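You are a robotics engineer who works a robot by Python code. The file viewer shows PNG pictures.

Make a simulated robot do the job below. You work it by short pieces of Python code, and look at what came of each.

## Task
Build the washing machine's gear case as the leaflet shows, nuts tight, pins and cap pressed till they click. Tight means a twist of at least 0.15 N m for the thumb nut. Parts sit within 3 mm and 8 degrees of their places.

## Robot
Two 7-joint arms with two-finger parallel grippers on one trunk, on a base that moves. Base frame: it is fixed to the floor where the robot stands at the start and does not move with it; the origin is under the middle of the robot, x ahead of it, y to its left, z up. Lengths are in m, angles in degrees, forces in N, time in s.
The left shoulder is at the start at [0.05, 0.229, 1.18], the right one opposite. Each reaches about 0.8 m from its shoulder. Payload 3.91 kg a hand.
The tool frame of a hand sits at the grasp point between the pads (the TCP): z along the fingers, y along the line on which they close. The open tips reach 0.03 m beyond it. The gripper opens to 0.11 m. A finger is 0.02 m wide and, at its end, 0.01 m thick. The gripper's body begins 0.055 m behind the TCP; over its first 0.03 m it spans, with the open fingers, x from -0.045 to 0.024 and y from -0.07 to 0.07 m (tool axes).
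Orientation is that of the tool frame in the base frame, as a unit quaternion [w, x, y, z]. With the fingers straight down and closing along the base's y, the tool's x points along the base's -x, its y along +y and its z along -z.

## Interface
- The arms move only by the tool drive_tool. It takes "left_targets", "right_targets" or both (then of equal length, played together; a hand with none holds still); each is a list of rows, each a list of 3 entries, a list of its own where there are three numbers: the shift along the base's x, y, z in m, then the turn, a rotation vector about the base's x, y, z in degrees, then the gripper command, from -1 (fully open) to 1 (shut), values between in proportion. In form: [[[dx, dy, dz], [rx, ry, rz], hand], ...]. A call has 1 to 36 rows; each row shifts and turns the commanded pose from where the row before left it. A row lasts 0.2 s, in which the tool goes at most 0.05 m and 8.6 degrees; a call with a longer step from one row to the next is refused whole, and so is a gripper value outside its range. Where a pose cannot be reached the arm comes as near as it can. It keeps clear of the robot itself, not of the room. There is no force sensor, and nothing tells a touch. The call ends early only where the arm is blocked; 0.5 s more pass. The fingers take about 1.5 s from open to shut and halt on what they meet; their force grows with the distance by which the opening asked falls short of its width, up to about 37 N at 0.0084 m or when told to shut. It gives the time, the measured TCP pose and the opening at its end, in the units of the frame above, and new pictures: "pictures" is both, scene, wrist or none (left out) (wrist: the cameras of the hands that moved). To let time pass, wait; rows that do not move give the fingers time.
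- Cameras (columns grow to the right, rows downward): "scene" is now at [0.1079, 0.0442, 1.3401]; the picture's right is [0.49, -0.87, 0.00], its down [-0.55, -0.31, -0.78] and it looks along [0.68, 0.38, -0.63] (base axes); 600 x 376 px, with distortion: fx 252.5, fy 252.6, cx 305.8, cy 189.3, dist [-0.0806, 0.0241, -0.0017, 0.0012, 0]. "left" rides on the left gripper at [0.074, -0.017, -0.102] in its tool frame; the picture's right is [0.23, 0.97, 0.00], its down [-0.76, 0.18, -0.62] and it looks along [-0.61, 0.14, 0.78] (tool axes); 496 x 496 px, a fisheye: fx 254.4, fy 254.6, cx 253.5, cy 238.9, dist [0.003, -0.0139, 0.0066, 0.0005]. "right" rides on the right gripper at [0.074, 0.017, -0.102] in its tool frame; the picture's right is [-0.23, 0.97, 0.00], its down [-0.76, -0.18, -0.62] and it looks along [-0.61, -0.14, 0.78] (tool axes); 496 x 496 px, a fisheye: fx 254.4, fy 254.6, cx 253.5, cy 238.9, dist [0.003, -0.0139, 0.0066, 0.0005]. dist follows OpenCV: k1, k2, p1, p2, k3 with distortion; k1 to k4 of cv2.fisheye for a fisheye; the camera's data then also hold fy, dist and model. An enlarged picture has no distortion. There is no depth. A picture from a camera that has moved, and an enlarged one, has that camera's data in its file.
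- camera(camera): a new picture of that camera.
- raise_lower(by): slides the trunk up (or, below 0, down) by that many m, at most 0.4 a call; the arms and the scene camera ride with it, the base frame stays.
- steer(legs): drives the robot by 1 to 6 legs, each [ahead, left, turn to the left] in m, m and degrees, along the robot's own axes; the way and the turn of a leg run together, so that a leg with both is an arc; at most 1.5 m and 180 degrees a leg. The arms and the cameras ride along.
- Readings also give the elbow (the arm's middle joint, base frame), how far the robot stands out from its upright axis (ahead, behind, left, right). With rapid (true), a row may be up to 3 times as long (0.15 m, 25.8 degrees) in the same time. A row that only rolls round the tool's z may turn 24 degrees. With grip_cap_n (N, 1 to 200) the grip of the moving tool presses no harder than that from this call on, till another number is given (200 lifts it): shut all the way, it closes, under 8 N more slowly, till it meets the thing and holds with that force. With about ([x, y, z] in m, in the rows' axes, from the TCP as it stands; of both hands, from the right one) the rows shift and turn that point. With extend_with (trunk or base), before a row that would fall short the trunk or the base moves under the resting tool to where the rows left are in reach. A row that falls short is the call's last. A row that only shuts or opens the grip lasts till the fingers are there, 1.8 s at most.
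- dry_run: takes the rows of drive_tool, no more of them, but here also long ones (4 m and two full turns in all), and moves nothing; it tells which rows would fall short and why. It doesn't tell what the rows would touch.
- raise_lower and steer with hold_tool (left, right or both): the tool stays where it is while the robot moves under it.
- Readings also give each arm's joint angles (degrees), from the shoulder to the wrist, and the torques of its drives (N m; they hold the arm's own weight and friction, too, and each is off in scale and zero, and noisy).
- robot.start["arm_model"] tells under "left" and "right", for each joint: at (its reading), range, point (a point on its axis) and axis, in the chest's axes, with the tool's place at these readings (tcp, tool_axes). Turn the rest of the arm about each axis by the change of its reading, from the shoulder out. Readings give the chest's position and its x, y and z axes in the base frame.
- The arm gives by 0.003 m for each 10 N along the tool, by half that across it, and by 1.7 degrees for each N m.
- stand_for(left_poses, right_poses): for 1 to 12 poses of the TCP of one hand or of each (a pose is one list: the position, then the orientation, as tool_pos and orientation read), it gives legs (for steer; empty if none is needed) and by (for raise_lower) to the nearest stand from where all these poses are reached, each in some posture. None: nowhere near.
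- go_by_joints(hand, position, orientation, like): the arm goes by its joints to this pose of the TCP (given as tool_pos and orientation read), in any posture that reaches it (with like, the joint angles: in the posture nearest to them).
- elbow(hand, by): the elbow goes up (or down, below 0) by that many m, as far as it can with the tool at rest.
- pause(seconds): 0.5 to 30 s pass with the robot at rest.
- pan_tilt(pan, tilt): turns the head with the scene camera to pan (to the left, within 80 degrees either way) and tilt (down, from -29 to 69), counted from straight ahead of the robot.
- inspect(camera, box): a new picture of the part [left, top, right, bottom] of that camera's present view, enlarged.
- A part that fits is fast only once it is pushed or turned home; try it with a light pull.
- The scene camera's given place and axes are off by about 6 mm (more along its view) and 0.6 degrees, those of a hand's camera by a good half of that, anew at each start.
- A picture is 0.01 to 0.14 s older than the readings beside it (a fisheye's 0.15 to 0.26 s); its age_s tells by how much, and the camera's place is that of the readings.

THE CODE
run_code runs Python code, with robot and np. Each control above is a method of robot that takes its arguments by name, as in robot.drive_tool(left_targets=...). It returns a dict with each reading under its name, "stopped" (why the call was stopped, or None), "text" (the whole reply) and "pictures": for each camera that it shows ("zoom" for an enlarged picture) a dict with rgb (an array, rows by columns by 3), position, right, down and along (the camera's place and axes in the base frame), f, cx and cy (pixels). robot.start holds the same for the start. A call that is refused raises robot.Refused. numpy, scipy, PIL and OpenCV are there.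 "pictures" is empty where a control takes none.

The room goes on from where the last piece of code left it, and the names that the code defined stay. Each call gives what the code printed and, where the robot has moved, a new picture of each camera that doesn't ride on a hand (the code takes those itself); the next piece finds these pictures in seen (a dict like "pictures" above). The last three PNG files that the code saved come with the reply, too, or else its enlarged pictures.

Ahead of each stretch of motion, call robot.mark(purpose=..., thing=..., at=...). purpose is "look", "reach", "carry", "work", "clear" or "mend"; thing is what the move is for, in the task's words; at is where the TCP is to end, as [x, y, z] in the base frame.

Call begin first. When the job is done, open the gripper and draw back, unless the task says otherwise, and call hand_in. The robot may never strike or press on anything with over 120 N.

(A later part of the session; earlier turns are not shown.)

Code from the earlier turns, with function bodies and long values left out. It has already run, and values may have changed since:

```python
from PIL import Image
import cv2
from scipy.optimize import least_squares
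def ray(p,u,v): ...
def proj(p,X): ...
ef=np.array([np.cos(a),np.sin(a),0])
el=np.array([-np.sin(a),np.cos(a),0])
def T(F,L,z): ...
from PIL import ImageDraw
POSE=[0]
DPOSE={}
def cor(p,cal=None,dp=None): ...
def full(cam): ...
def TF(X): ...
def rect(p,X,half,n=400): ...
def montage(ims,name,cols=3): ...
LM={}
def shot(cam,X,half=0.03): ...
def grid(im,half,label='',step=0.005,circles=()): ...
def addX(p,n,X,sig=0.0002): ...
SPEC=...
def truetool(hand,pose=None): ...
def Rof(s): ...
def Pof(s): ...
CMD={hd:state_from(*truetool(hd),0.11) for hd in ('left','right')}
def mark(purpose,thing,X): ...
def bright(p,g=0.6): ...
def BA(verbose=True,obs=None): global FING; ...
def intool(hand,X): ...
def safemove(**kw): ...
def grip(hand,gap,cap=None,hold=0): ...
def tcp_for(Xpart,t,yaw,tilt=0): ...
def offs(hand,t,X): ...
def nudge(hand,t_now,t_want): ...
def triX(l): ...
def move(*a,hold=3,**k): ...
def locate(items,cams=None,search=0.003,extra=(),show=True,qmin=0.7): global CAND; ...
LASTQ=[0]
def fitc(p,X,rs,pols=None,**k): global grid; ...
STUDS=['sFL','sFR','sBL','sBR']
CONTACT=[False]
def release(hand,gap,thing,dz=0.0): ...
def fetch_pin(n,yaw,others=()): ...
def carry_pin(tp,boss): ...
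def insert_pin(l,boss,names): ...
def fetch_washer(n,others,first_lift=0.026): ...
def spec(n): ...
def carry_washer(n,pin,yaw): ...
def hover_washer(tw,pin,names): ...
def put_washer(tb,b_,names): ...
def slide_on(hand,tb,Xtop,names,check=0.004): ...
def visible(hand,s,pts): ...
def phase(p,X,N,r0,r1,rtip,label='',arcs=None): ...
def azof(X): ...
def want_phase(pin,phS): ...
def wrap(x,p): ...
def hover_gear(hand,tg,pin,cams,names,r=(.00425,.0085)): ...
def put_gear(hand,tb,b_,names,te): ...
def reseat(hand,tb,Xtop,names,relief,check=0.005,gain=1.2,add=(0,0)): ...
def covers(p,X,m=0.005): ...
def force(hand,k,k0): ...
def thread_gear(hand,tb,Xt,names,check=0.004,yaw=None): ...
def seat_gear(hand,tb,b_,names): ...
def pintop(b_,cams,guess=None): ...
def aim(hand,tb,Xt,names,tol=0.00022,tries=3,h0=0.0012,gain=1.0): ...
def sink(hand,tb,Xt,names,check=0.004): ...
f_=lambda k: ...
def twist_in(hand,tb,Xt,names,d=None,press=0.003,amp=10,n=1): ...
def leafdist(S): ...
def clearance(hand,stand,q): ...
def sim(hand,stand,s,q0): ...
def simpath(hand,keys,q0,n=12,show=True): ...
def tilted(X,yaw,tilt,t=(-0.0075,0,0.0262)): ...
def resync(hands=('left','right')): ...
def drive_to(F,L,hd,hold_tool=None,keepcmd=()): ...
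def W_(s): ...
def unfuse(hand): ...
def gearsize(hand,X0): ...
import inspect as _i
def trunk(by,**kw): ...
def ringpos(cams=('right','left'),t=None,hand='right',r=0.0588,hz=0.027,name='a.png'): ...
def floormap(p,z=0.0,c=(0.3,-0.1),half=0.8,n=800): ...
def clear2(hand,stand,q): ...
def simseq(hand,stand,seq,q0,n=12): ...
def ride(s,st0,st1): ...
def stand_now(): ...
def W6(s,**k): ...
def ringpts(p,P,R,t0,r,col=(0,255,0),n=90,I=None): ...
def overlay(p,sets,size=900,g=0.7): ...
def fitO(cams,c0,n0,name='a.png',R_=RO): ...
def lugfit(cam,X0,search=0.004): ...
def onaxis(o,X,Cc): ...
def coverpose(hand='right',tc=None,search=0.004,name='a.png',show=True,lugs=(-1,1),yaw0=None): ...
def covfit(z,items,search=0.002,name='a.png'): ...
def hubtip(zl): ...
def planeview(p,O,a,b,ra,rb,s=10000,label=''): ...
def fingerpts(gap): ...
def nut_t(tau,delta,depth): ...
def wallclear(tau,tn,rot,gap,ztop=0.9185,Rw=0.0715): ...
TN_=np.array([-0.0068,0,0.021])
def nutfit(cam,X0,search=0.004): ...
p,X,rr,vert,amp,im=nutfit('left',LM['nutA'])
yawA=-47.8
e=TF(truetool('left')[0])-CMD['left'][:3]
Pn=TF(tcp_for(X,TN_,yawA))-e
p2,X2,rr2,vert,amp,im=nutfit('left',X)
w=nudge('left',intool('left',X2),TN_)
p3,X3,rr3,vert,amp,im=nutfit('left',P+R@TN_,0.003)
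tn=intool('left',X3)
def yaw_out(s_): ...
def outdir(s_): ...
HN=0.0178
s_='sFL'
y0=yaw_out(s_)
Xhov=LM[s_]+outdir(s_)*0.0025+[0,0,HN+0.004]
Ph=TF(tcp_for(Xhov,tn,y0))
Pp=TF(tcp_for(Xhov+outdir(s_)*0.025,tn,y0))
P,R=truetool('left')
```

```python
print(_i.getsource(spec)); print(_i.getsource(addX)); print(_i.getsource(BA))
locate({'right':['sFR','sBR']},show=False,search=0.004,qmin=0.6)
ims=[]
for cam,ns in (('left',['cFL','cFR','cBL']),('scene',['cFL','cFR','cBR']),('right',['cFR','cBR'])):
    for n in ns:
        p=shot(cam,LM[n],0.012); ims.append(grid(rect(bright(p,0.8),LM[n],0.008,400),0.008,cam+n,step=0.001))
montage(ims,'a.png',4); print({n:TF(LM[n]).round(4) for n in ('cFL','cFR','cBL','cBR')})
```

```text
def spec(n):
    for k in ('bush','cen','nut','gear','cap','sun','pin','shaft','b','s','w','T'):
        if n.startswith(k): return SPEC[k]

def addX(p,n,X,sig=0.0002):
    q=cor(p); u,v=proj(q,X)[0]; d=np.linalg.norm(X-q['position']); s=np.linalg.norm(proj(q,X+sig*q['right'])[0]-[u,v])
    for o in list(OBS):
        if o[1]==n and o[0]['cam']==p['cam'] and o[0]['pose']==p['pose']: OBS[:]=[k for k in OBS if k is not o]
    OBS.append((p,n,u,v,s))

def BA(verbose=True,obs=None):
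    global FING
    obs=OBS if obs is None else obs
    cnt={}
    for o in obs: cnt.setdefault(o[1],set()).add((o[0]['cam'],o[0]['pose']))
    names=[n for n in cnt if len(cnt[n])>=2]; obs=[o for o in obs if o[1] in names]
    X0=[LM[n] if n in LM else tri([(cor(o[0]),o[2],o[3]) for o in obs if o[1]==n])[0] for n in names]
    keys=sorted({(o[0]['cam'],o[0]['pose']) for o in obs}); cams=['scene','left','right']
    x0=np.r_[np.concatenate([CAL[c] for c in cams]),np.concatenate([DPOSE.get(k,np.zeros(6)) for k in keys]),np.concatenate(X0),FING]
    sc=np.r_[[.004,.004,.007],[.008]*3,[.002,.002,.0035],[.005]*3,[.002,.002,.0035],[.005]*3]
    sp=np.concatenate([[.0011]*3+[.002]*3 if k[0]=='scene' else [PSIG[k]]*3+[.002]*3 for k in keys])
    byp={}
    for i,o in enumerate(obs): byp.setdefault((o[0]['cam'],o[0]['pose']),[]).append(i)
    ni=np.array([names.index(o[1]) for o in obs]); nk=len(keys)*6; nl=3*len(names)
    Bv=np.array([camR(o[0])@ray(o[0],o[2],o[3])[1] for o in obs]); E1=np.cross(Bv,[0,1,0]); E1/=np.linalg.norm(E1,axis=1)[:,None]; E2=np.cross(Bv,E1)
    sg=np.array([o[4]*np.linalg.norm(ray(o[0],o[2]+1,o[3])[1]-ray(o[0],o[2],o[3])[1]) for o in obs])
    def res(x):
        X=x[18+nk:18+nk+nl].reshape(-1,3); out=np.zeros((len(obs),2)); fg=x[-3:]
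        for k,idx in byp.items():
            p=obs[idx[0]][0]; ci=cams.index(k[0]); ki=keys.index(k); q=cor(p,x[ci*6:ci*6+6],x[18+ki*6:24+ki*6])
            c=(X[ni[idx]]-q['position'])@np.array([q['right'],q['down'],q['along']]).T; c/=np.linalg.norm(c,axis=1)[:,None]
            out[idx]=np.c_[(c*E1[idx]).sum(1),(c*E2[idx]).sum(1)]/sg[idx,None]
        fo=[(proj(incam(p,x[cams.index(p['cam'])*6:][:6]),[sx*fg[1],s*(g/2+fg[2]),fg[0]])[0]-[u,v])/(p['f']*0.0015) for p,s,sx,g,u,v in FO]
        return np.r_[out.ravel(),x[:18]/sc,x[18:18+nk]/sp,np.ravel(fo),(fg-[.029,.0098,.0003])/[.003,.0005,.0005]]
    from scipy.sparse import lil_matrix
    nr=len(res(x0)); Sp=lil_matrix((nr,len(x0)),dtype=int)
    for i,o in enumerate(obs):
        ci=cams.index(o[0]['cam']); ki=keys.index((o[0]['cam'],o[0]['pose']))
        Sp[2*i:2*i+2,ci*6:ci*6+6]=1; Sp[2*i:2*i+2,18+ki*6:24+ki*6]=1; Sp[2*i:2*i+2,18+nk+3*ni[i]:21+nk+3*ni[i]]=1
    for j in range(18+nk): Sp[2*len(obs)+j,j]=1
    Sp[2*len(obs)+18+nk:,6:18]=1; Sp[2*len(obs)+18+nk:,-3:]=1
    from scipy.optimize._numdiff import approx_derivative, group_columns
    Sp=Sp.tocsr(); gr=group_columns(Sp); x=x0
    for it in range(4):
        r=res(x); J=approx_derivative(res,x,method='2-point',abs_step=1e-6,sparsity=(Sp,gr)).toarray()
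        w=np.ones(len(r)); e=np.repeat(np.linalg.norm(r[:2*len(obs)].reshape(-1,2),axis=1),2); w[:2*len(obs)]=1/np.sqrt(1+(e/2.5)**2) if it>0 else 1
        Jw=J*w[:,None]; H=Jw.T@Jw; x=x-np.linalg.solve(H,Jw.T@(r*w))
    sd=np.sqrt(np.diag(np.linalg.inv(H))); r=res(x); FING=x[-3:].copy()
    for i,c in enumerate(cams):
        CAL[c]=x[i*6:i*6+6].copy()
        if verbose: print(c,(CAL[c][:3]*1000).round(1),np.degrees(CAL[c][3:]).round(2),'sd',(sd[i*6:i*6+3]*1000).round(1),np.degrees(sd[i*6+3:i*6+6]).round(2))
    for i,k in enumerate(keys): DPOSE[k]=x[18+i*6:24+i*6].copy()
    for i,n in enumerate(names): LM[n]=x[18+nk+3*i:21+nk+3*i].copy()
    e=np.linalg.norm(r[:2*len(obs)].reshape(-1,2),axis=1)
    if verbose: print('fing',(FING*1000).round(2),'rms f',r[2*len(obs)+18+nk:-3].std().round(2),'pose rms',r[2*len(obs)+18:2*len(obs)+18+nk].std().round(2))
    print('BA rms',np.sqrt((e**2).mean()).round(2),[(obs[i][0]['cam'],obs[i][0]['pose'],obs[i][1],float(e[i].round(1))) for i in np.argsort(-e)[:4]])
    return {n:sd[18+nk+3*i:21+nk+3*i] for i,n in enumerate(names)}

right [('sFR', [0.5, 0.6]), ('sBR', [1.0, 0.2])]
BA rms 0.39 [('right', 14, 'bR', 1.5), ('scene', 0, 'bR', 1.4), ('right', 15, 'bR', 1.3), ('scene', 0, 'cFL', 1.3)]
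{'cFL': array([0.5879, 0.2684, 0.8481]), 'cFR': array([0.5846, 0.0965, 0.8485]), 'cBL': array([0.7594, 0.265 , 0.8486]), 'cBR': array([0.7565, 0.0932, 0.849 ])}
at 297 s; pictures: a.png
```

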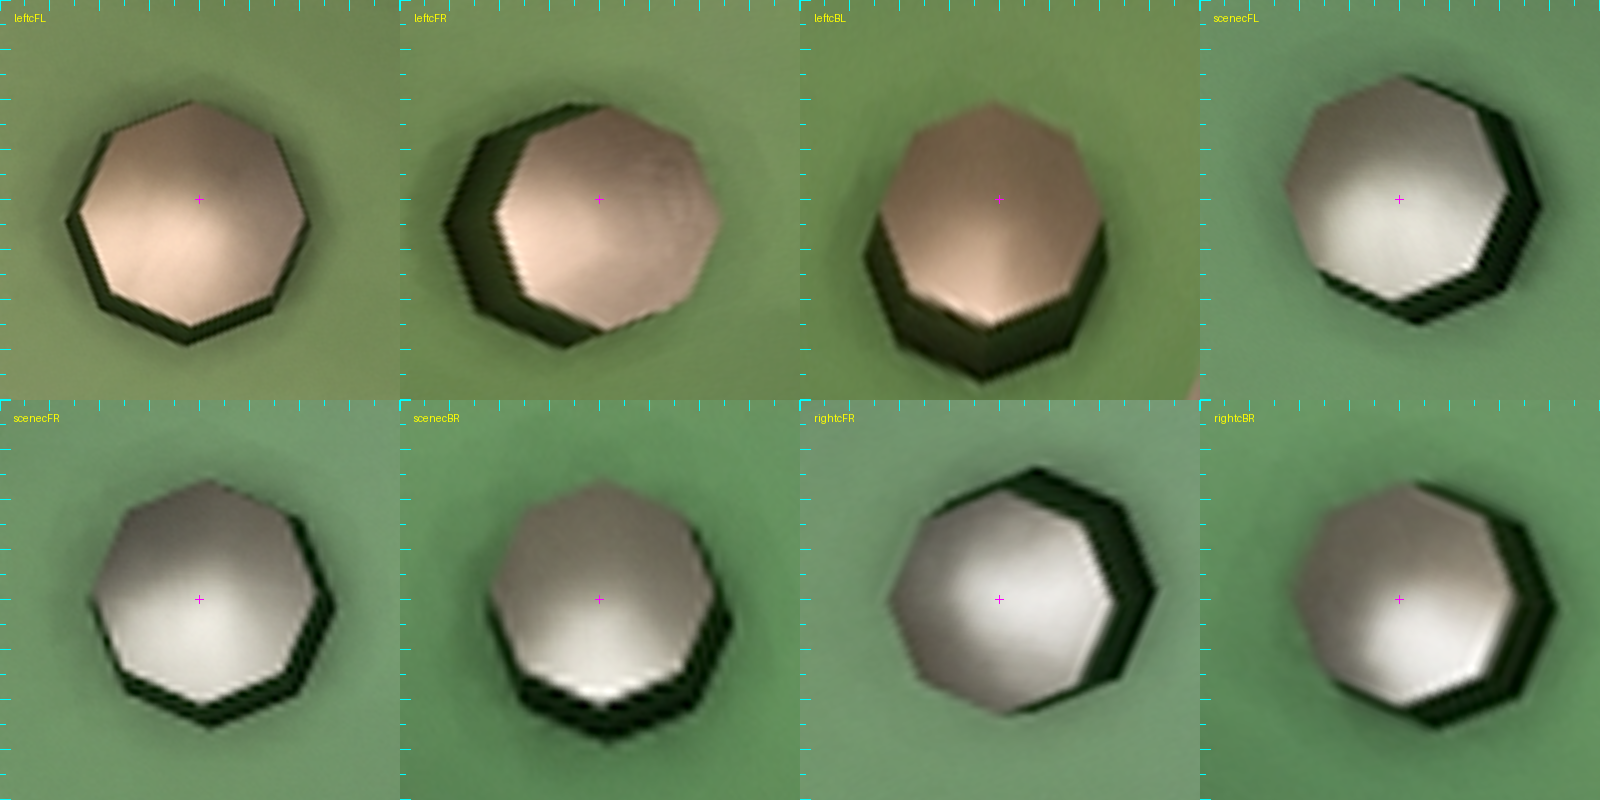

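```python
def polyfit(p,X,N,Rv,ph,search=0.003,label='',arcs=None,dR=(-0.0001,0,0.0001),view=None):
    X=np.array(X,float); half=Rv+search+0.002; n=int(np.clip(2*half/0.00005,200,700)); s=(n-1)/2/half; c0=(n-1)/2
    im=rect(p,X,half,n).astype(np.float32); dist=np.linalg.norm(X-cor(p)['position']); g=cv2.GaussianBlur(im,(0,0),max(1.0,0.7*dist/min(p['f'],1500)*s)); gx=cv2.Sobel(g,-1,1,0)/8; gy=cv2.Sobel(g,-1,0,1)/8
    na=np.radians(ph+(np.arange(N)+0.5)*360/N); 
    if arcs: na=np.array([a for a in na if any((np.degrees(a)-a0)%360<=(a1-a0)%360 for a0,a1 in arcs)])
    tt=np.linspace(-0.8,0.8,7)*np.tan(np.pi/N); ux=np.repeat(-np.sin(na),7)[None]; uy=np.repeat(-np.cos(na),7)[None]; t=np.tile(tt,len(na))[None]; px=(ux-t*uy)*np.cos(np.pi/N); py=(uy+t*ux)*np.cos(np.pi/N)
    def score(DX,DY,r):
        x=(c0+DX+r*s*px).astype(np.float32); y=(c0+DY+r*s*py).astype(np.float32)
        a=cv2.remap(gx,x,y,1)*ux[...,None]+cv2.remap(gy,x,y,1)*uy[...,None]; return np.sqrt(np.linalg.norm(a,axis=-1)).mean(1)
    b=np.zeros(2); r=Rv
    for rng,stp,drs in ((search,0.0001,(0,)),(0.0003,0.00002,dR)):
        st=np.arange(-rng,rng+1e-9,stp)*s; DX,DY=[a.reshape(-1,1) for a in np.meshgrid(st+b[0],st+b[1])]; sc=np.array([score(DX,DY,Rv+d) for d in drs]); j,k=np.unravel_index(sc.argmax(),sc.shape); b=np.array([DX[k,0],DY[k,0]]); r=Rv+drs[j]
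    Xc=X-b[1]/s*ef-b[0]/s*el; hv=view or Rv+0.003; I=Image.fromarray(rect(bright(p,0.8),Xc,hv,280)); D=ImageDraw.Draw(I); s2=139.5/hv
    for x,y in zip(px[0],py[0]): D.ellipse([139.5+r*s2*x-.7,139.5+r*s2*y-.7,139.5+r*s2*x+.7,139.5+r*s2*y+.7],fill=(255,0,255))
    D.text((3,3),'%s %s r=%.2f q=%.2f'%(label,p['cam'],r*1000,sc.max()),fill=(255,255,0)); return Xc,r,sc.max(),np.array(I)
PH0=azof(LM['sBL'])-45; ims=[]
for n in ('FL','FR','BL','BR'): LM['k'+n]=LM['c'+n].copy()
for cam,ns in (('left',['kFL','kFR','kBL']),('scene',['kFL','kFR','kBR']),('right',['kFR','kBR'])):
    for n in ns:
        p=shot(cam,LM[n],0.012); X,r_,q_,ov=polyfit(p,LM[n],8,0.0045,PH0,0.002,n,dR=np.arange(-2,2.1)*0.00005); ims.append(ov); addX(p,n,X,0.0001); print(cam,n,((TF(X)-TF(LM[n]))*1000).round(2),r_)
montage(ims,'a.png',4); BA(False)
SC=np.mean([LM[s_] for s_ in STUDS],axis=0)
for n in ('kFL','kFR','kBR'): v=TF(LM[n]-SC); print(n,TF(LM[n]).round(4),np.hypot(v[0],v[1]).round(5),np.degrees(np.arctan2(v[1],v[0])).round(2))
for n in STUDS: v=TF(LM[n]-SC); print(n,TF(LM[n]).round(4),np.hypot(v[0],v[1]).round(5),np.degrees(np.arctan2(v[1],v[0])).round(2))
```

```text
left kFL [-0.58  0.3   0.  ] 0.0045
left kFR [-0.74 -0.34  0.  ] 0.0045
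left kBL [-0.52  0.36  0.  ] 0.0045
scene kFL [0.42 0.18 0.  ] 0.00445
scene kFR [ 0.34 -0.18  0.  ] 0.0045
scene kBR [ 0.28 -0.1   0.  ] 0.00445
right kFR [-0.12  0.    0.  ] 0.0045
right kBR [ 0.2  -0.14  0.  ] 0.00445
BA rms 0.39 [('right', 14, 'bR', 1.5), ('scene', 0, 'bR', 1.4), ('right', 15, 'bR', 1.3), ('scene', 0, 'cFL', 1.3)]
kFL [0.5881 0.2685 0.8483] 0.12173 133.81
kFR [0.5847 0.0962 0.849 ] 0.12172 -136.06
kBR [0.7567 0.093  0.849 ] 0.12165 -46.09
sFL [0.6154 0.2397 0.917 ] 0.08199 133.94
sFR [0.6133 0.1238 0.9169] 0.08198 -136.08
sBL [0.7314 0.2375 0.917 ] 0.08199 43.9
sBR [0.7292 0.1216 0.9171] 0.08197 -46.07
at 297 s; pictures: a.png
```

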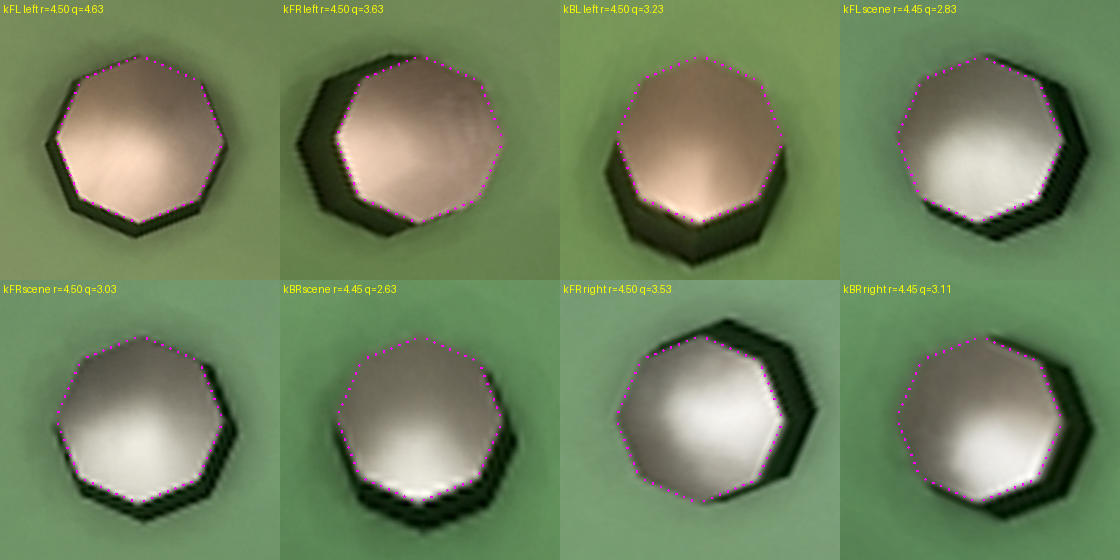

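```python
SC=np.mean([LM[s_] for s_ in STUDS],axis=0); AZS={'BL':43.925,'FL':133.925,'FR':223.925,'BR':-46.075}
for n,a in AZS.items():
    u=np.cos(np.radians(a))*ef+np.sin(np.radians(a))*el
    LM['k'+n]=np.r_[(SC+0.12162*u)[:2],0.8490]; LM['s'+n]=np.r_[(SC+0.082*u)[:2],0.9170]
KS=['kFL','kFR','kBL','kBR']
def reloc(cam,names=None,search=0.003,show=False,extra=(),quiet=False):
    names=names or KS+STUDS; f=full(cam); key=(cam,POSE[0]); obs=[]; ims=[]; H,W=f['rgb'].shape[:2]
    for n in names:
        q=cor(f); v=LM[n]-q['position']; u_,v_=proj(q,LM[n])[0]
        if v@q['along']<0.3*np.linalg.norm(v) or not(8<u_<W-8 and 8<v_<H-8): continue
        try:
            p=shot(cam,LM[n],0.008+search)
            if n[0]=='k':
                X,r_,q_,ov=polyfit(p,LM[n],8,0.0045,PH0,search,n,dR=(-0.0002,-0.0001,0,0.0001,0.0002))
                ring=rect(p,X,0.008,17).astype(float); gr=np.r_[ring[0],ring[-1],ring[:,0],ring[:,-1]]; green=(gr[:,1]>gr[:,0]*1.05)&(gr[:,1]>gr[:,2]*1.15)
                ok=abs(r_-0.0045)<0.00015 and q_>1.9 and green.mean()>0.7
            else:
                r0=0.002 if n[0]=='s' else SPEC[n][0][0]
                X,rr,ov=fitc(p,LM[n],[r0],[-1],search=search,label=n); ok=LASTQ[0]>0.85 and abs(rr[0]-r0)<0.00014; ov=cv2.resize(ov,(280,280))
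        except Exception as e: continue
        if ok: obs.append((p,n,proj(cor(p),X)[0],X-LM[n])); ims.append(ov)
    sp=np.array([.0012]*3+[.002]*3)
    def res(x,obs):
        out=[]
        for p,n,uv,_ in obs:
            q=cor(p,None,x); o,d=ray(q,*uv); Y=LM[n]-o; out+=list((Y-d*(Y@d)/(d@d))/0.0001)
        return np.r_[out,x/sp]
    x=DPOSE.get(key,np.zeros(6))
    while obs:
        x=least_squares(res,x,args=(obs,),x_scale=sp).x; e=np.linalg.norm(res(x,obs)[:-6].reshape(-1,3),axis=1)*0.1
        if e.max()<0.3 or len(obs)<=2: break
        j=int(e.argmax()); print('drop',obs[j][1],e[j].round(2)); obs.pop(j); ims.pop(j)
    if obs:
        DPOSE[key]=x
        if not quiet: print(cam,[(o[1],round(float(k),2)) for o,k in zip(obs,e)],'dp',(TF(x[:3])*1000).round(1),np.degrees(x[3:]).round(2))
    else: print(cam,'no landmarks')
    if show and ims: montage(ims,'loc.png',7)
    return len(obs)
for c_ in ('left','scene','right'): reloc(c_)
offs('left',tn+[0,0,HN],LM['sFL'])
P,R=truetool('left'); Xn=P+R@tn
pl=shot('left',Xn-[0,0,0.015],0.03); psn=shot('scene',Xn-[0,0,0.012],0.025)
def nutlines(p,Xtop,vert,stud=None,size=900):
    a=np.radians(vert+30*np.arange(12)); U=np.outer(np.cos(a),ef)+np.outer(np.sin(a),el); t=np.linspace(0,2*np.pi,36); V=np.outer(np.cos(t),ef)+np.outer(np.sin(t),el); q=cor(p); sets=[]
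    for dz,r_,U_,col in ((0,0.01,U,(255,0,0)),(-0.0125,0.01,U,(255,0,0)),(0,0.0033,V,(0,255,0)),(-HN,0.0075,V,(255,0,255))): sets.append((proj(q,Xtop+[0,0,dz]+r_*U_),col))
    if stud:
        for z,r_,col in ((0.916,0.003,(0,255,255)),(0.9005,0.003,(0,255,255)),(0.9005,0.0092,(255,255,255))): sets.append((proj(q,np.r_[LM[stud][:2],z]+r_*V),col))
    return overlay(p,sets,size,0.8)
montage([nutlines(pl,Xn,(y0+15)%30,'sFL'),nutlines(psn,Xn,(y0+15)%30,'sFL')],'a.png',2)
```

```text
left [('kFL', 0.07), ('kFR', 0.05), ('kBL', 0.05)] dp [ 0.4 -0.8  0.2] [ 0.12 -0.07  0.05]
scene [('kFL', 0.02), ('kFR', 0.02), ('kBR', 0.02), ('sFR', 0.03), ('sBR', 0.04)] dp [ 0.  -0.2  0.3] [0.02 0.02 0.01]
right [('kFR', 0.02), ('kBR', 0.02), ('sFR', 0.0), ('sBR', 0.04)] dp [-0.7  0.6 -0.9] [-0.   -0.03  0.03]
target - part (F,L,z) mm [ 0.65 -1.66 -4.47] | true-cmd [ 0.99 -0.36  0.49] tilt [-0.15  0.33]
at 297 s; pictures: a.png
```

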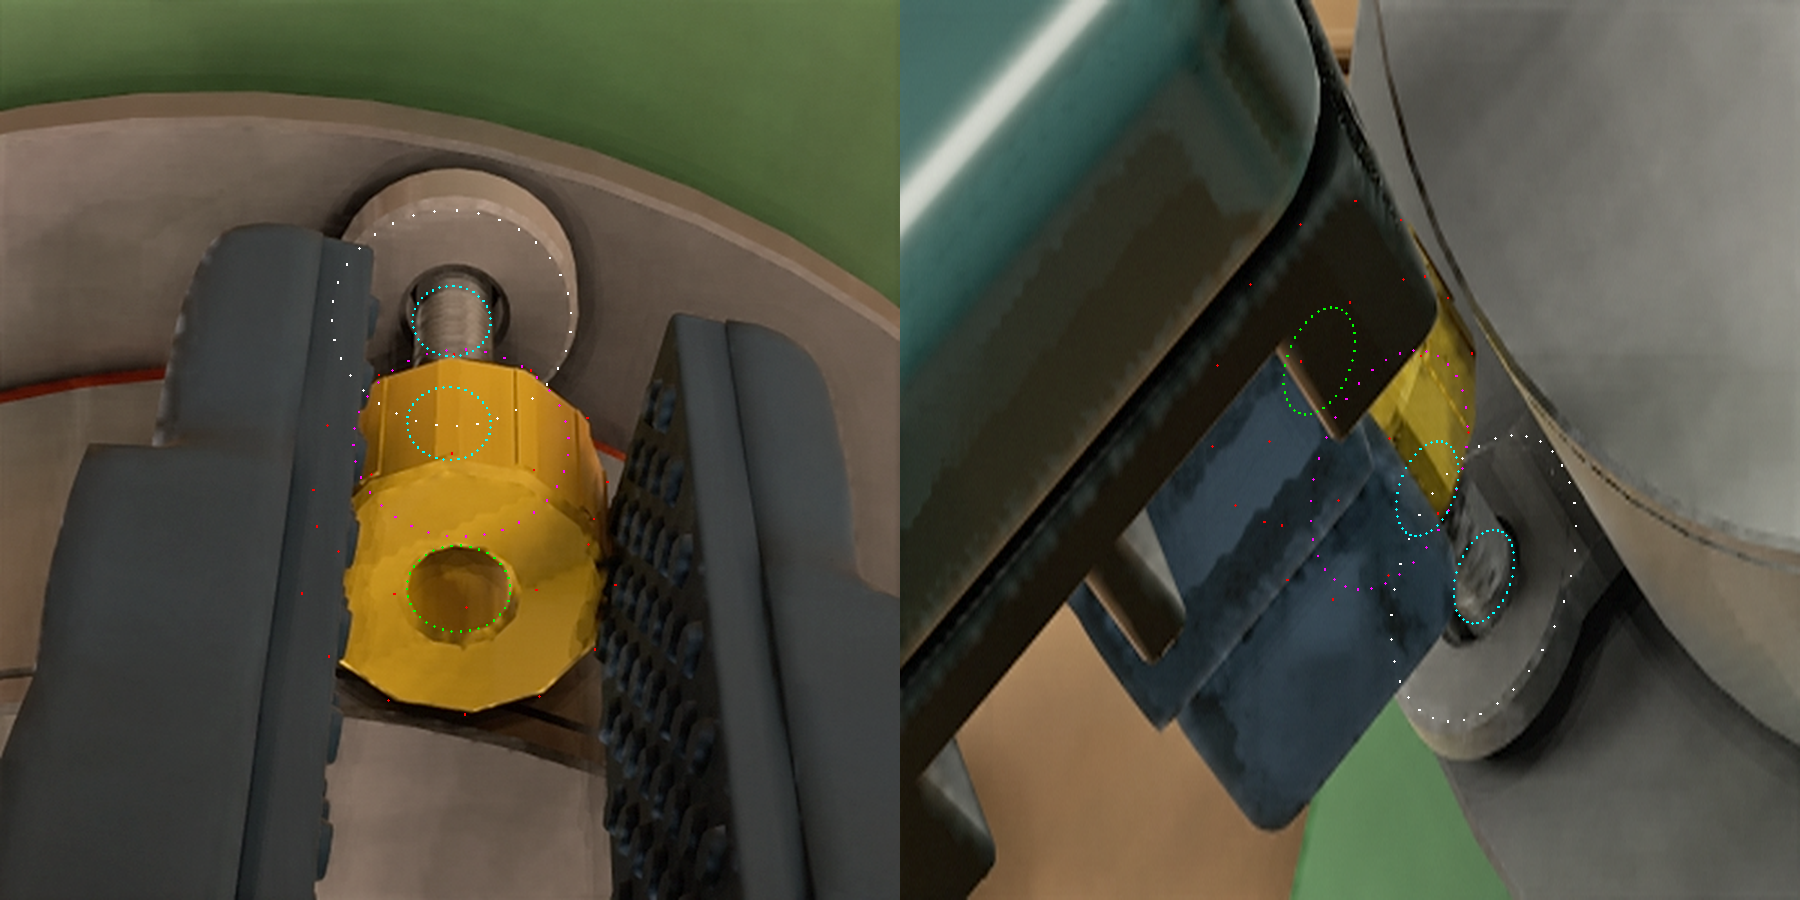

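```python
def nutin(hand,t,search=0.002):
    P,R=truetool(hand); X0=P+R@t; p=shot(hand,X0,0.016); X,rr,ov=fitc(p,X0,[0.0033],[0],search=search,win=0.0003); t2=intool(hand,X); print('nut in tool',(t2*1000).round(2),rr); return t2,ov
tn2,ov=nutin('left',tn)
tb=(tn+tn2)/2+[0,0,HN]
d=offs('left',tb,LM['sFL']); zt0=truetool('left')[0][2]+d[2]; k0=POSE[0]
move(left=[dict(dF=d[0],dL=d[1],dz=d[2]+0.0015,v=0.003)],smooth=1)
reloc('left'); reloc('scene'); d=offs('left',tb,LM['sFL']); print(force('left',POSE[0],k0)[0])
P,R=truetool('left'); Xn=P+R@(tb-[0,0,HN])
pl=shot('left',Xn-[0,0,0.015],0.03); psn=shot('scene',Xn-[0,0,0.012],0.025)
montage([nutlines(pl,Xn,(y0+15)%30,'sFL'),nutlines(psn,Xn,(y0+15)%30,'sFL')],'a.png',2)
```

```text
nut in tool [-7.6  -0.17 21.  ] [0.0033]
target - part (F,L,z) mm [ 0.62 -1.67 -4.47] | true-cmd [ 0.99 -0.36  0.49] tilt [-0.15  0.33]
left cmd [  0.6092   0.2455   0.9568 -46.1044   0.       0.       0.    ] | meas-cmd mm [0.3 1.1 0.6] deg [ 0.1 -0.3  0.4] gap 0.0176 q [71, 35, -88, 115, 72, -89, 9]
left [('kFL', 0.07), ('kFR', 0.05), ('kBL', 0.05)] dp [-0.2 -0.2 -0.4] [ 0.13 -0.02  0.04]
scene [('kFL', 0.02), ('kFR', 0.02), ('kBR', 0.02), ('sFR', 0.04), ('sBR', 0.03)] dp [ 0.  -0.3  0.2] [0.03 0.02 0.  ]
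target - part (F,L,z) mm [ 0.89 -0.88 -0.77] | true-cmd [ 0.12  0.51 -0.24] tilt [-0.19  0.32]
[0.124  0.1774 0.562 ]
at 299 s; pictures: scene, a.png
```

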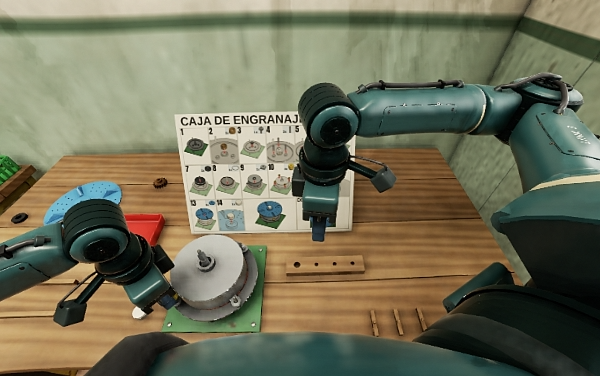

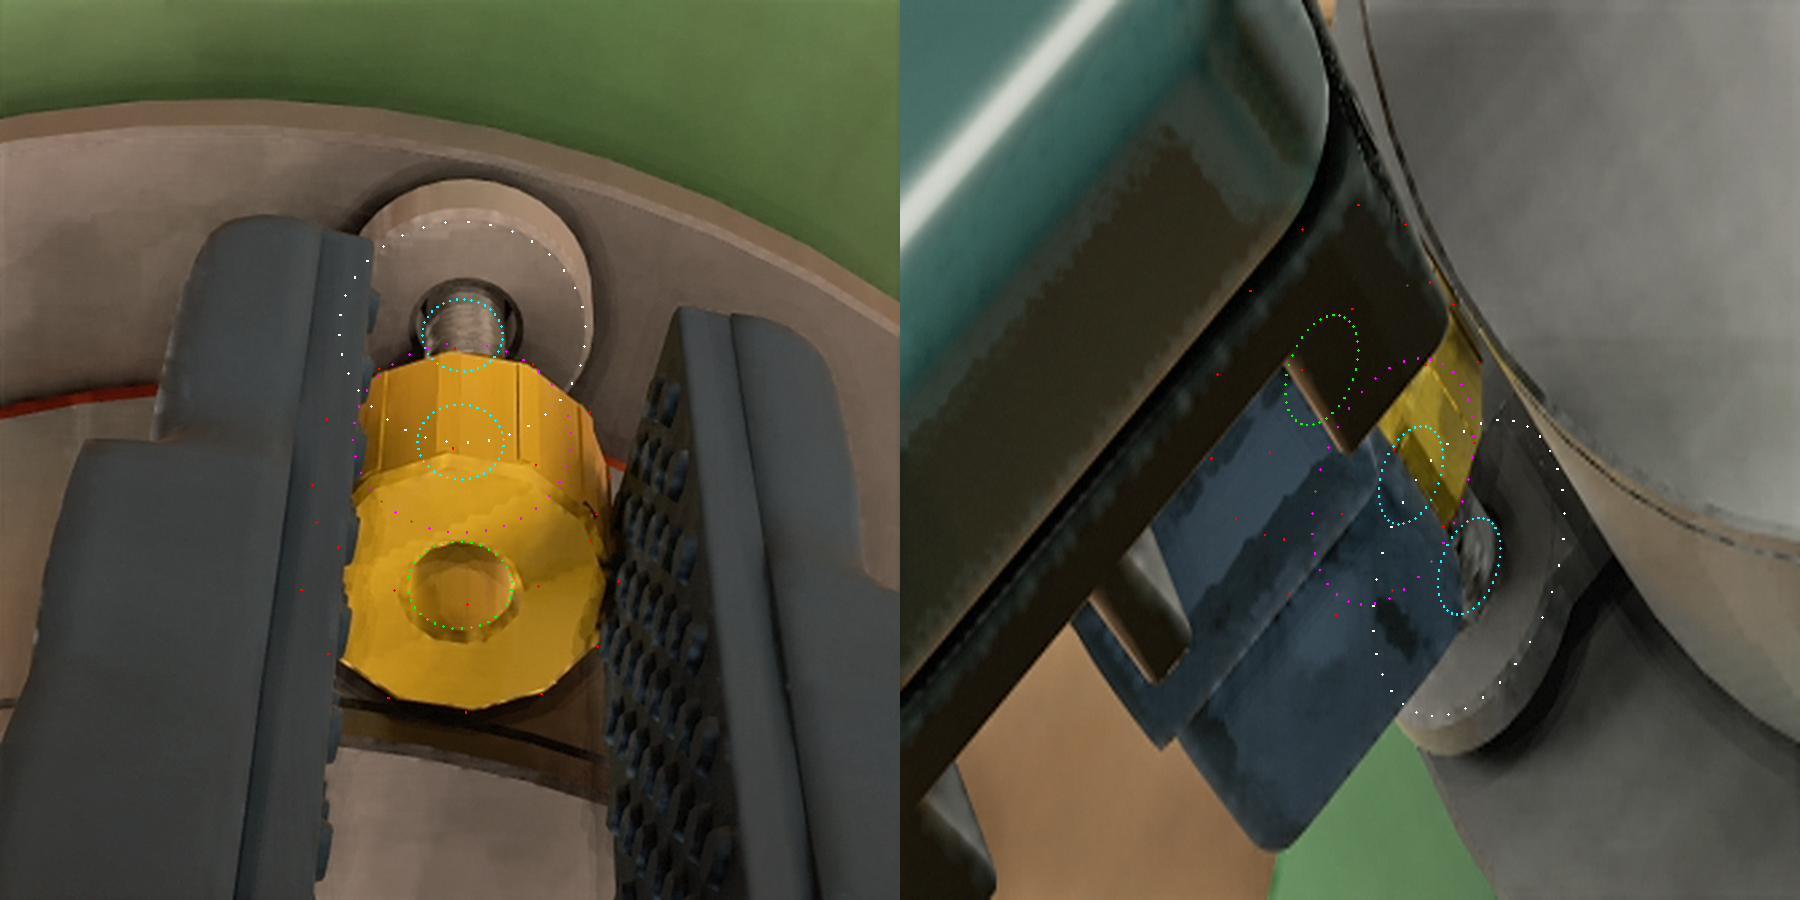

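```python
move(left=[dict(dF=d[0],dL=d[1],rows=1)],smooth=0,quiet=True)
reloc('left',quiet=True); d=offs('left',tb,LM['sFL']); print(force('left',POSE[0],k0)[0])
if np.hypot(d[0],d[1])<0.0005:
    CONTACT[0]=True
    move(left=[dict(dF=d[0]*0.5,dL=d[1]*0.5,dz=d[2]-0.0035,v=0.0015)],smooth=1); CONTACT[0]=False
    reloc('left'); d=offs('left',tb,LM['sFL']); print(force('left',POSE[0],k0)[0]); nutin('left',tb-[0,0,HN])
reloc('scene',quiet=True); P,R=truetool('left'); Xn=P+R@(tb-[0,0,HN])
pl=shot('left',Xn-[0,0,0.015],0.03); psn=shot('scene',Xn-[0,0,0.012],0.025)
montage([nutlines(pl,Xn,(y0+15)%30,'sFL'),nutlines(psn,Xn,(y0+15)%30,'sFL')],'a.png',2)
```

```text
target - part (F,L,z) mm [-0.25  0.35 -0.7 ] | true-cmd [ 0.38  0.16 -0.3 ] tilt [-0.2   0.31]
[ 0.7217 -1.3602  0.549 ]
left cmd [  0.61     0.2448   0.9526 -46.1044   0.       0.       0.    ] | meas-cmd mm [1.9 0.6 1.3] deg [ 0.2 -0.5  0.5] gap 0.0176 q [71, 35, -88, 115, 72, -89, 9]
left [('kFL', 0.04), ('kFR', 0.02), ('kBL', 0.03)] dp [-0.9 -1.   0.5] [ 0.03 -0.02  0.  ]
target - part (F,L,z) mm [-0.04  0.39  1.96] | true-cmd [ 0.32 -0.27  1.27] tilt [-0.46  0.47]
[-0.4396 -2.9498 -0.7555]
nut in tool [-7.64 -0.14 21.  ] [0.0033]
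at 301 s; pictures: scene, a.png
```

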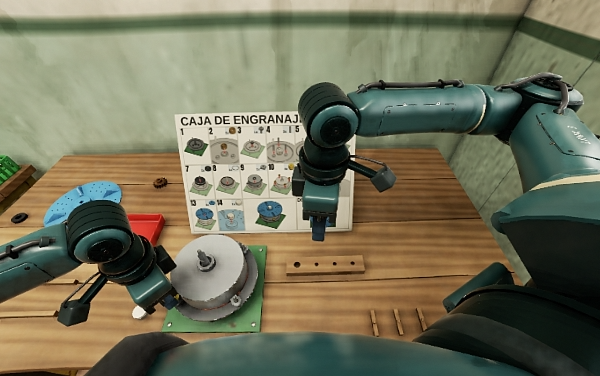

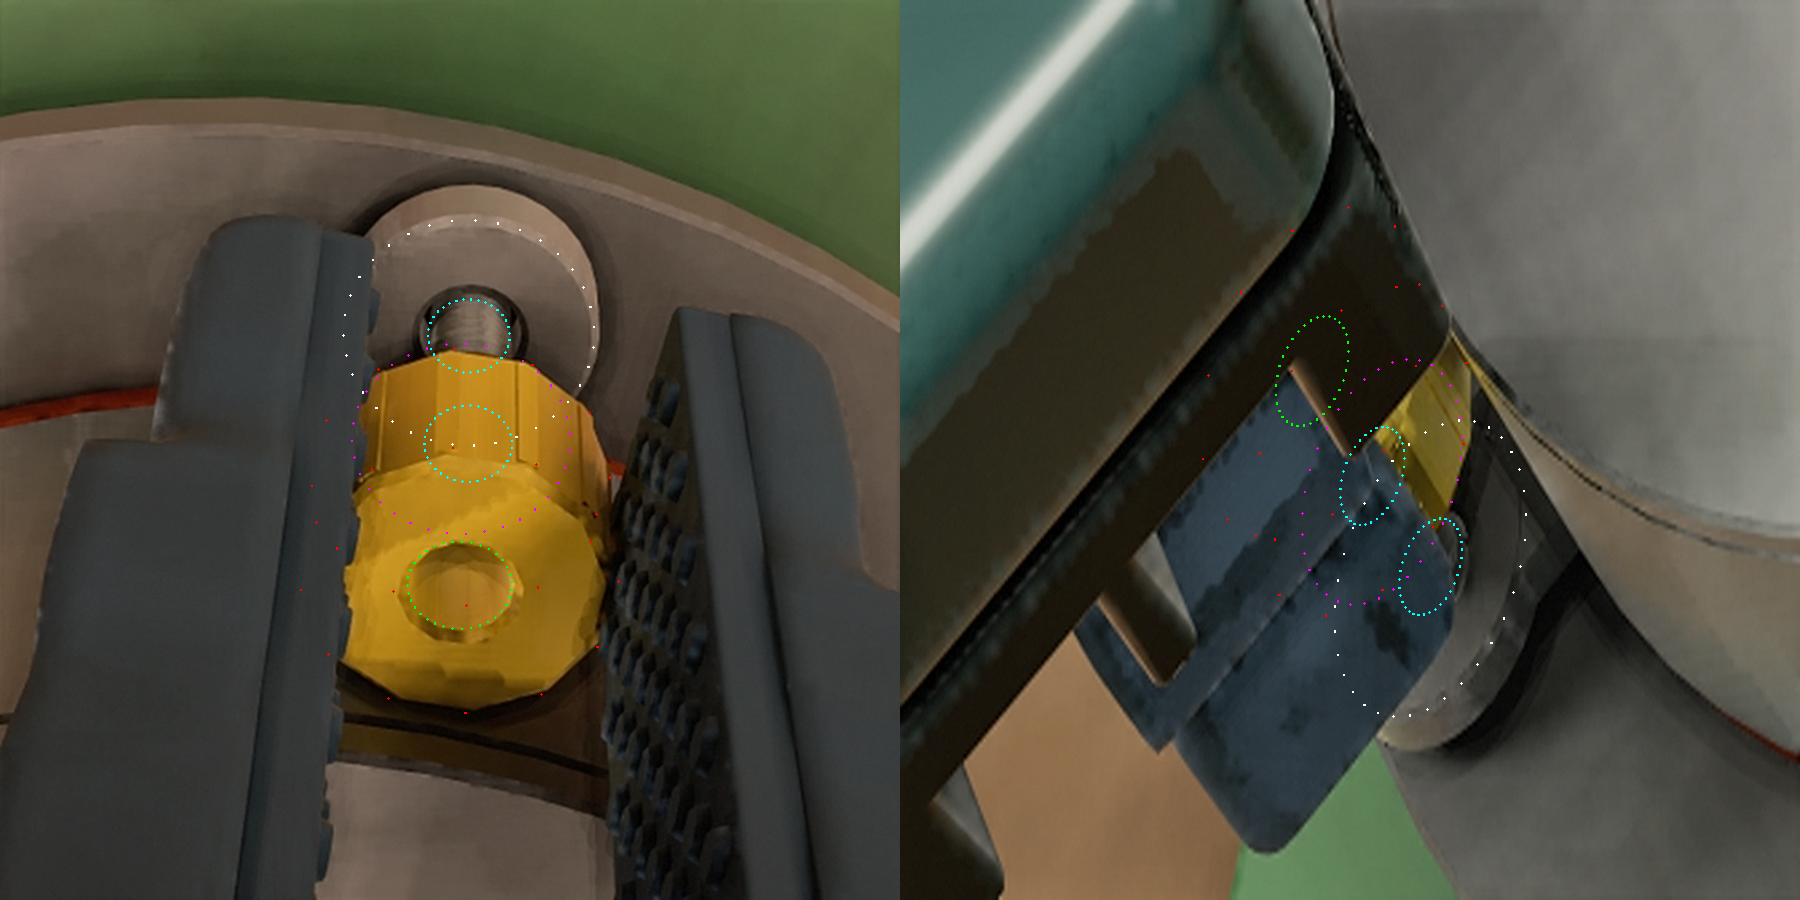

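```python
CONTACT[0]=True
move(left=[dict(dF=-0.0002,dL=0.0004,dz=-0.002,v=0.001)],smooth=1); CONTACT[0]=False
reloc('left'); d=offs('left',tb,LM['sFL']); print(force('left',POSE[0],k0)); nutin('left',tb-[0,0,HN])
reloc('scene',quiet=True); P,R=truetool('left'); Xn=P+R@(tb-[0,0,HN])
pl=shot('left',Xn-[0,0,0.015],0.03); psn=shot('scene',Xn-[0,0,0.012],0.025)
montage([nutlines(pl,Xn,(y0+15)%30,'sFL'),nutlines(psn,Xn,(y0+15)%30,'sFL')],'a.png',2)
```

```text
left cmd [  0.6098   0.2452   0.9506 -46.1044   0.       0.       0.    ] | meas-cmd mm [0.2 0.4 1.3] deg [ 0.1 -0.3  0.3] gap 0.0176 q [71, 35, -89, 115, 71, -88, 9]
left [('kFL', 0.04), ('kFR', 0.02), ('kBL', 0.02)] dp [-0.2 -0.8 -0.6] [ 0.05 -0.02  0.02]
target - part (F,L,z) mm [0.07 0.34 4.83] | true-cmd [ 0.4  -0.47  0.38] tilt [-0.28  0.36]
(array([-0.1745, -0.1092, -0.13  ]), array([-0.09,  0.01, -0.09,  0.16,  0.02,  0.02,  0.05]))
nut in tool [-7.64 -0.17 21.  ] [0.0033]
at 303 s; pictures: scene, a.png
```

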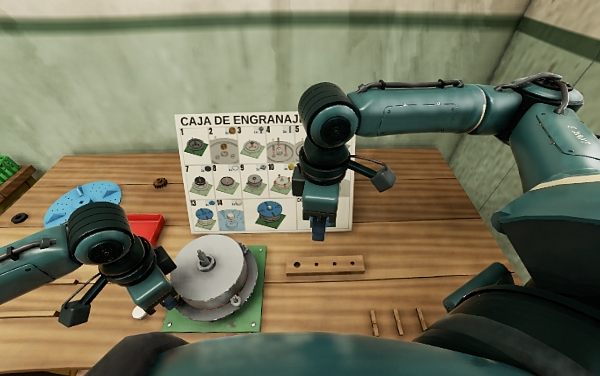

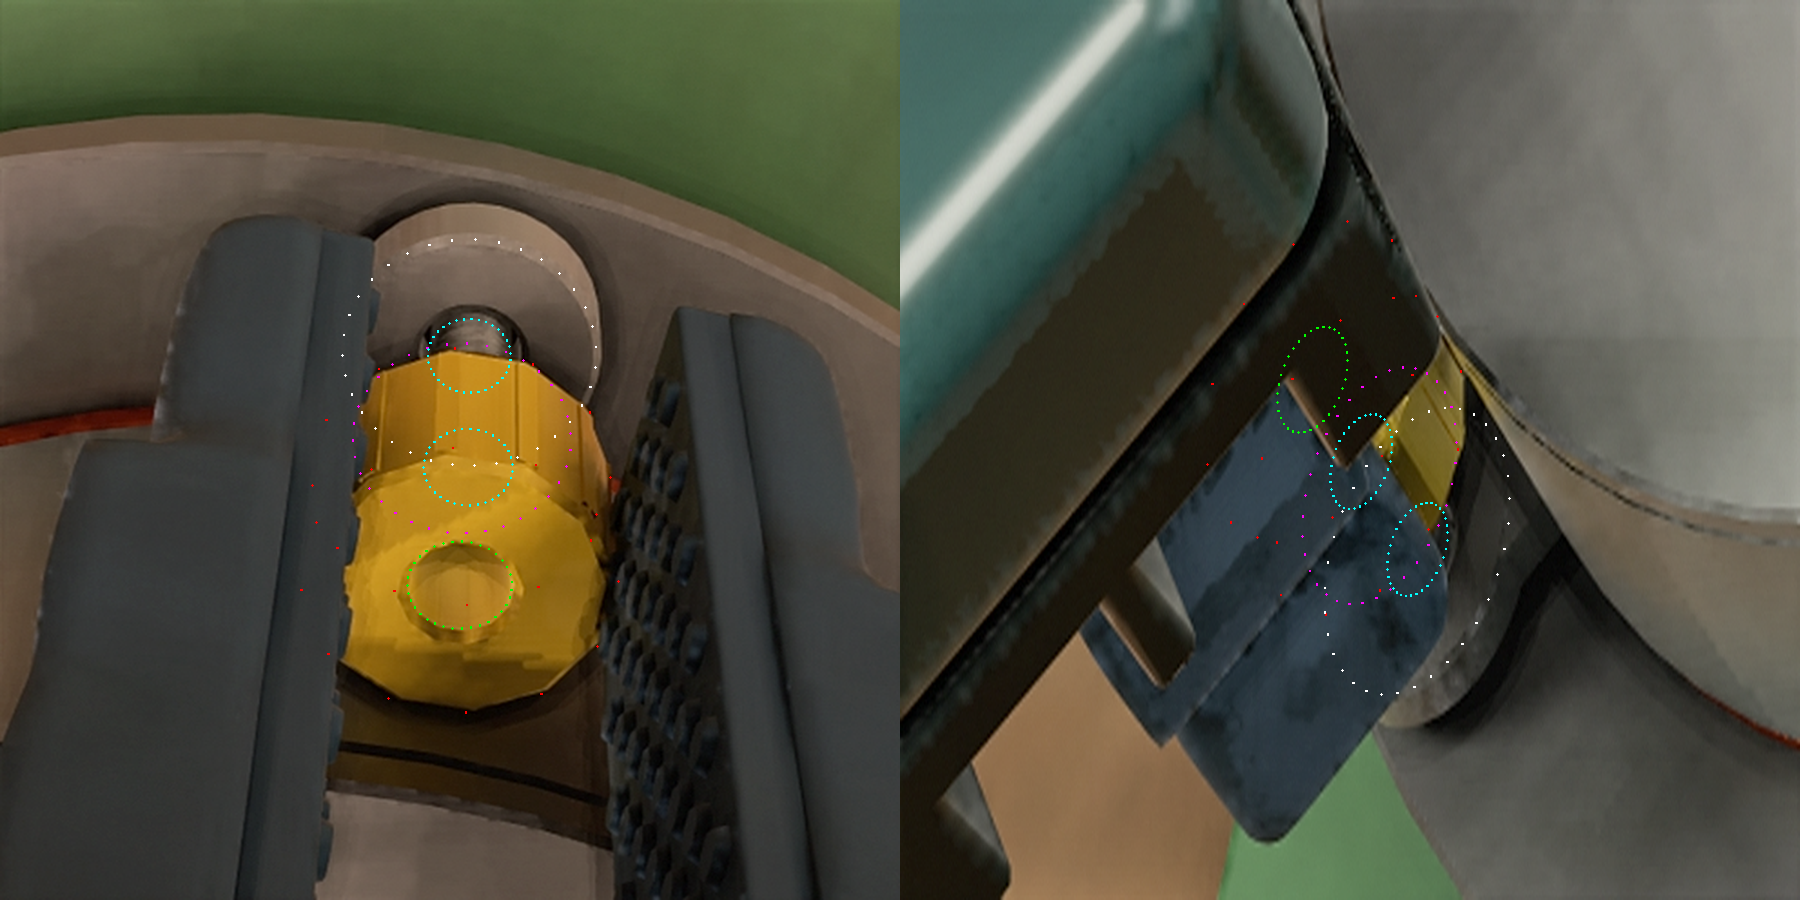

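```python
for step in range(3):
    CONTACT[0]=True
    move(left=[dict(dz=-0.004,v=0.002)],smooth=1,quiet=True); CONTACT[0]=False
    reloc('left',quiet=True); d=offs('left',tb,LM['sFL']); Fz=force('left',POSE[0],k0)[0]; print(Fz)
    if Fz[2]<-2.5 or truetool('left')[0][2]-CMD['left'][2]>0.0016: break
nutin('left',tb-[0,0,HN])
reloc('scene',quiet=True); P,R=truetool('left'); Xn=P+R@(tb-[0,0,HN])
pl=shot('left',Xn-[0,0,0.01],0.03); psn=shot('scene',Xn-[0,0,0.012],0.025)
montage([nutlines(pl,Xn,(y0+15)%30,'sFL'),nutlines(psn,Xn,(y0+15)%30,'sFL')],'a.png',2)
```

```text
target - part (F,L,z) mm [0.59 0.38 8.54] | true-cmd [-0.1  -0.67  0.69] tilt [-0.47  0.49]
[-1.0576 -2.7884  0.1116]
target - part (F,L,z) mm [ 0.31 -0.33 10.97] | true-cmd [0.11 0.11 2.24] tilt [-0.33  0.49]
[-1.0058 -4.1165 -4.0164]
nut in tool [-7.55 -0.13 21.  ] [0.0033]
at 305 s; pictures: scene, a.png
```

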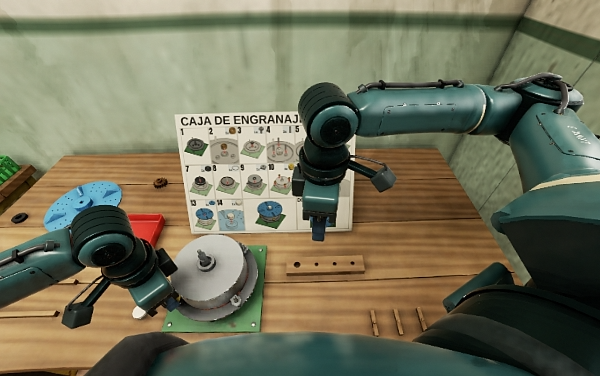

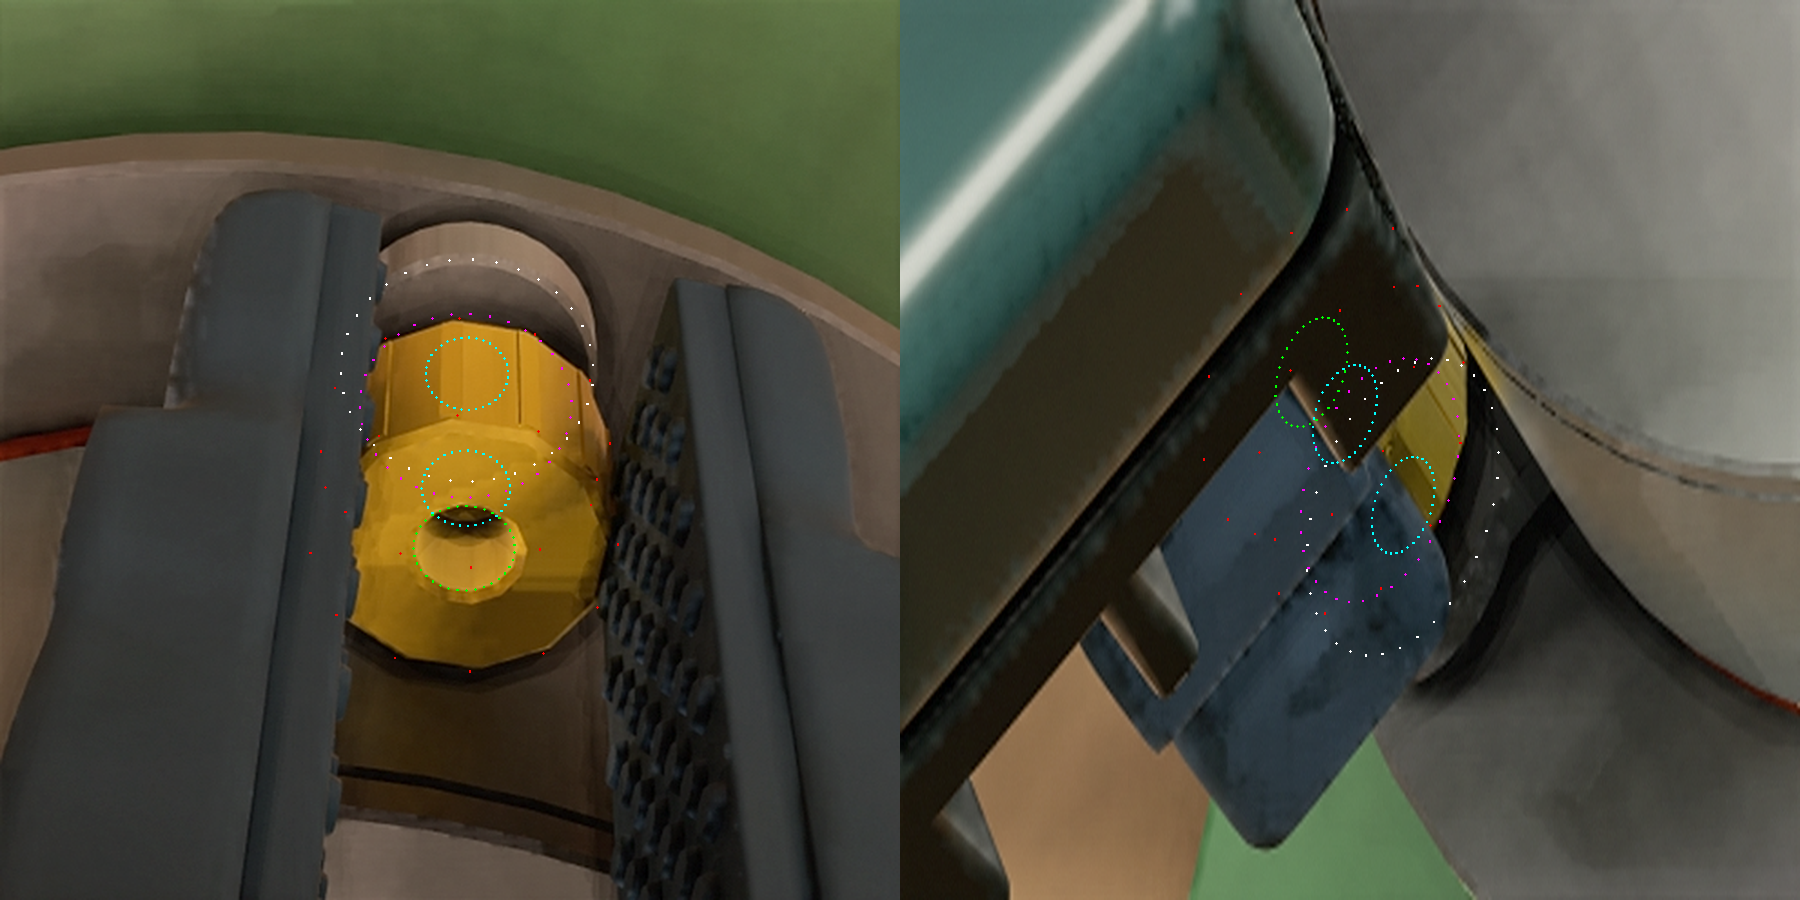

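```python
def turn_wps(hand,t,y1,dz=0.0,gap=None,step=7.7,s0=None,shift=(0,0)):
    """waypoints that turn the hand to yaw y1 about the upright axis through the tool point t"""
    s=CMD[hand].copy() if s0 is None else np.array(s0,float); A=Pof(s)+Rof(s)@np.array(t); n=max(1,int(np.ceil(abs(y1-s[3])/step-1e-6))); out=[]
    for k in range(1,n+1):
        y=s[3]+(y1-s[3])*k/n; Pk=TF(A-Rof([0,0,0,y,s[4],s[5]])@np.array(t)); w=dict(F=Pk[0]+shift[0]*k/n,L=Pk[1]+shift[1]*k/n,z=Pk[2]+dz*k/n,yaw=y,rows=1,w=8.5)
        if gap is not None: w['gap']=gap
        out.append(w)
    return out
tn=tb-[0,0,HN]
mark('work','thumb nut',Pof(CMD['left']))
CONTACT[0]=True
move(left=turn_wps('left',tn,y0-23,shift=(0.0003,0.0004)),smooth=0); CONTACT[0]=False
reloc('left'); d=offs('left',tb,LM['sFL']); print(force('left',POSE[0],k0)); nutin('left',tn)
reloc('scene',quiet=True); P,R=truetool('left'); Xn=P+R@tn
pl=shot('left',Xn-[0,0,0.01],0.03); psn=shot('scene',Xn-[0,0,0.012],0.025)
montage([nutlines(pl,Xn,(CMD['left'][3]+15)%30,'sFL'),nutlines(psn,Xn,(CMD['left'][3]+15)%30,'sFL')],'a.png',2)
```

```text
left cmd [  0.6127   0.2471   0.9426 -69.1044   0.       0.       0.    ] | meas-cmd mm [-0.2  1.1  2.8] deg [ 0.1 -0.3  0.2] gap 0.0176 q [72, 35, -91, 114, 72, -86, -15]
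left [('kFL', 0.03), ('kBL', 0.03)] dp [ 0.2 -0.7  0.3] [-0.03  0.    0.1 ]
target - part (F,L,z) mm [ 0.11 -0.51 10.72] | true-cmd [0.05 0.03 2.49] tilt [-0.34  0.17]
(array([ 0.8238, -4.5873, -4.904 ]), array([-1.13, -1.97, -0.74,  0.07, -0.03,  0.86,  0.  ]))
nut in tool [-7.5  -0.14 21.  ] [0.0033]
at 306 s; pictures: scene, a.png
```

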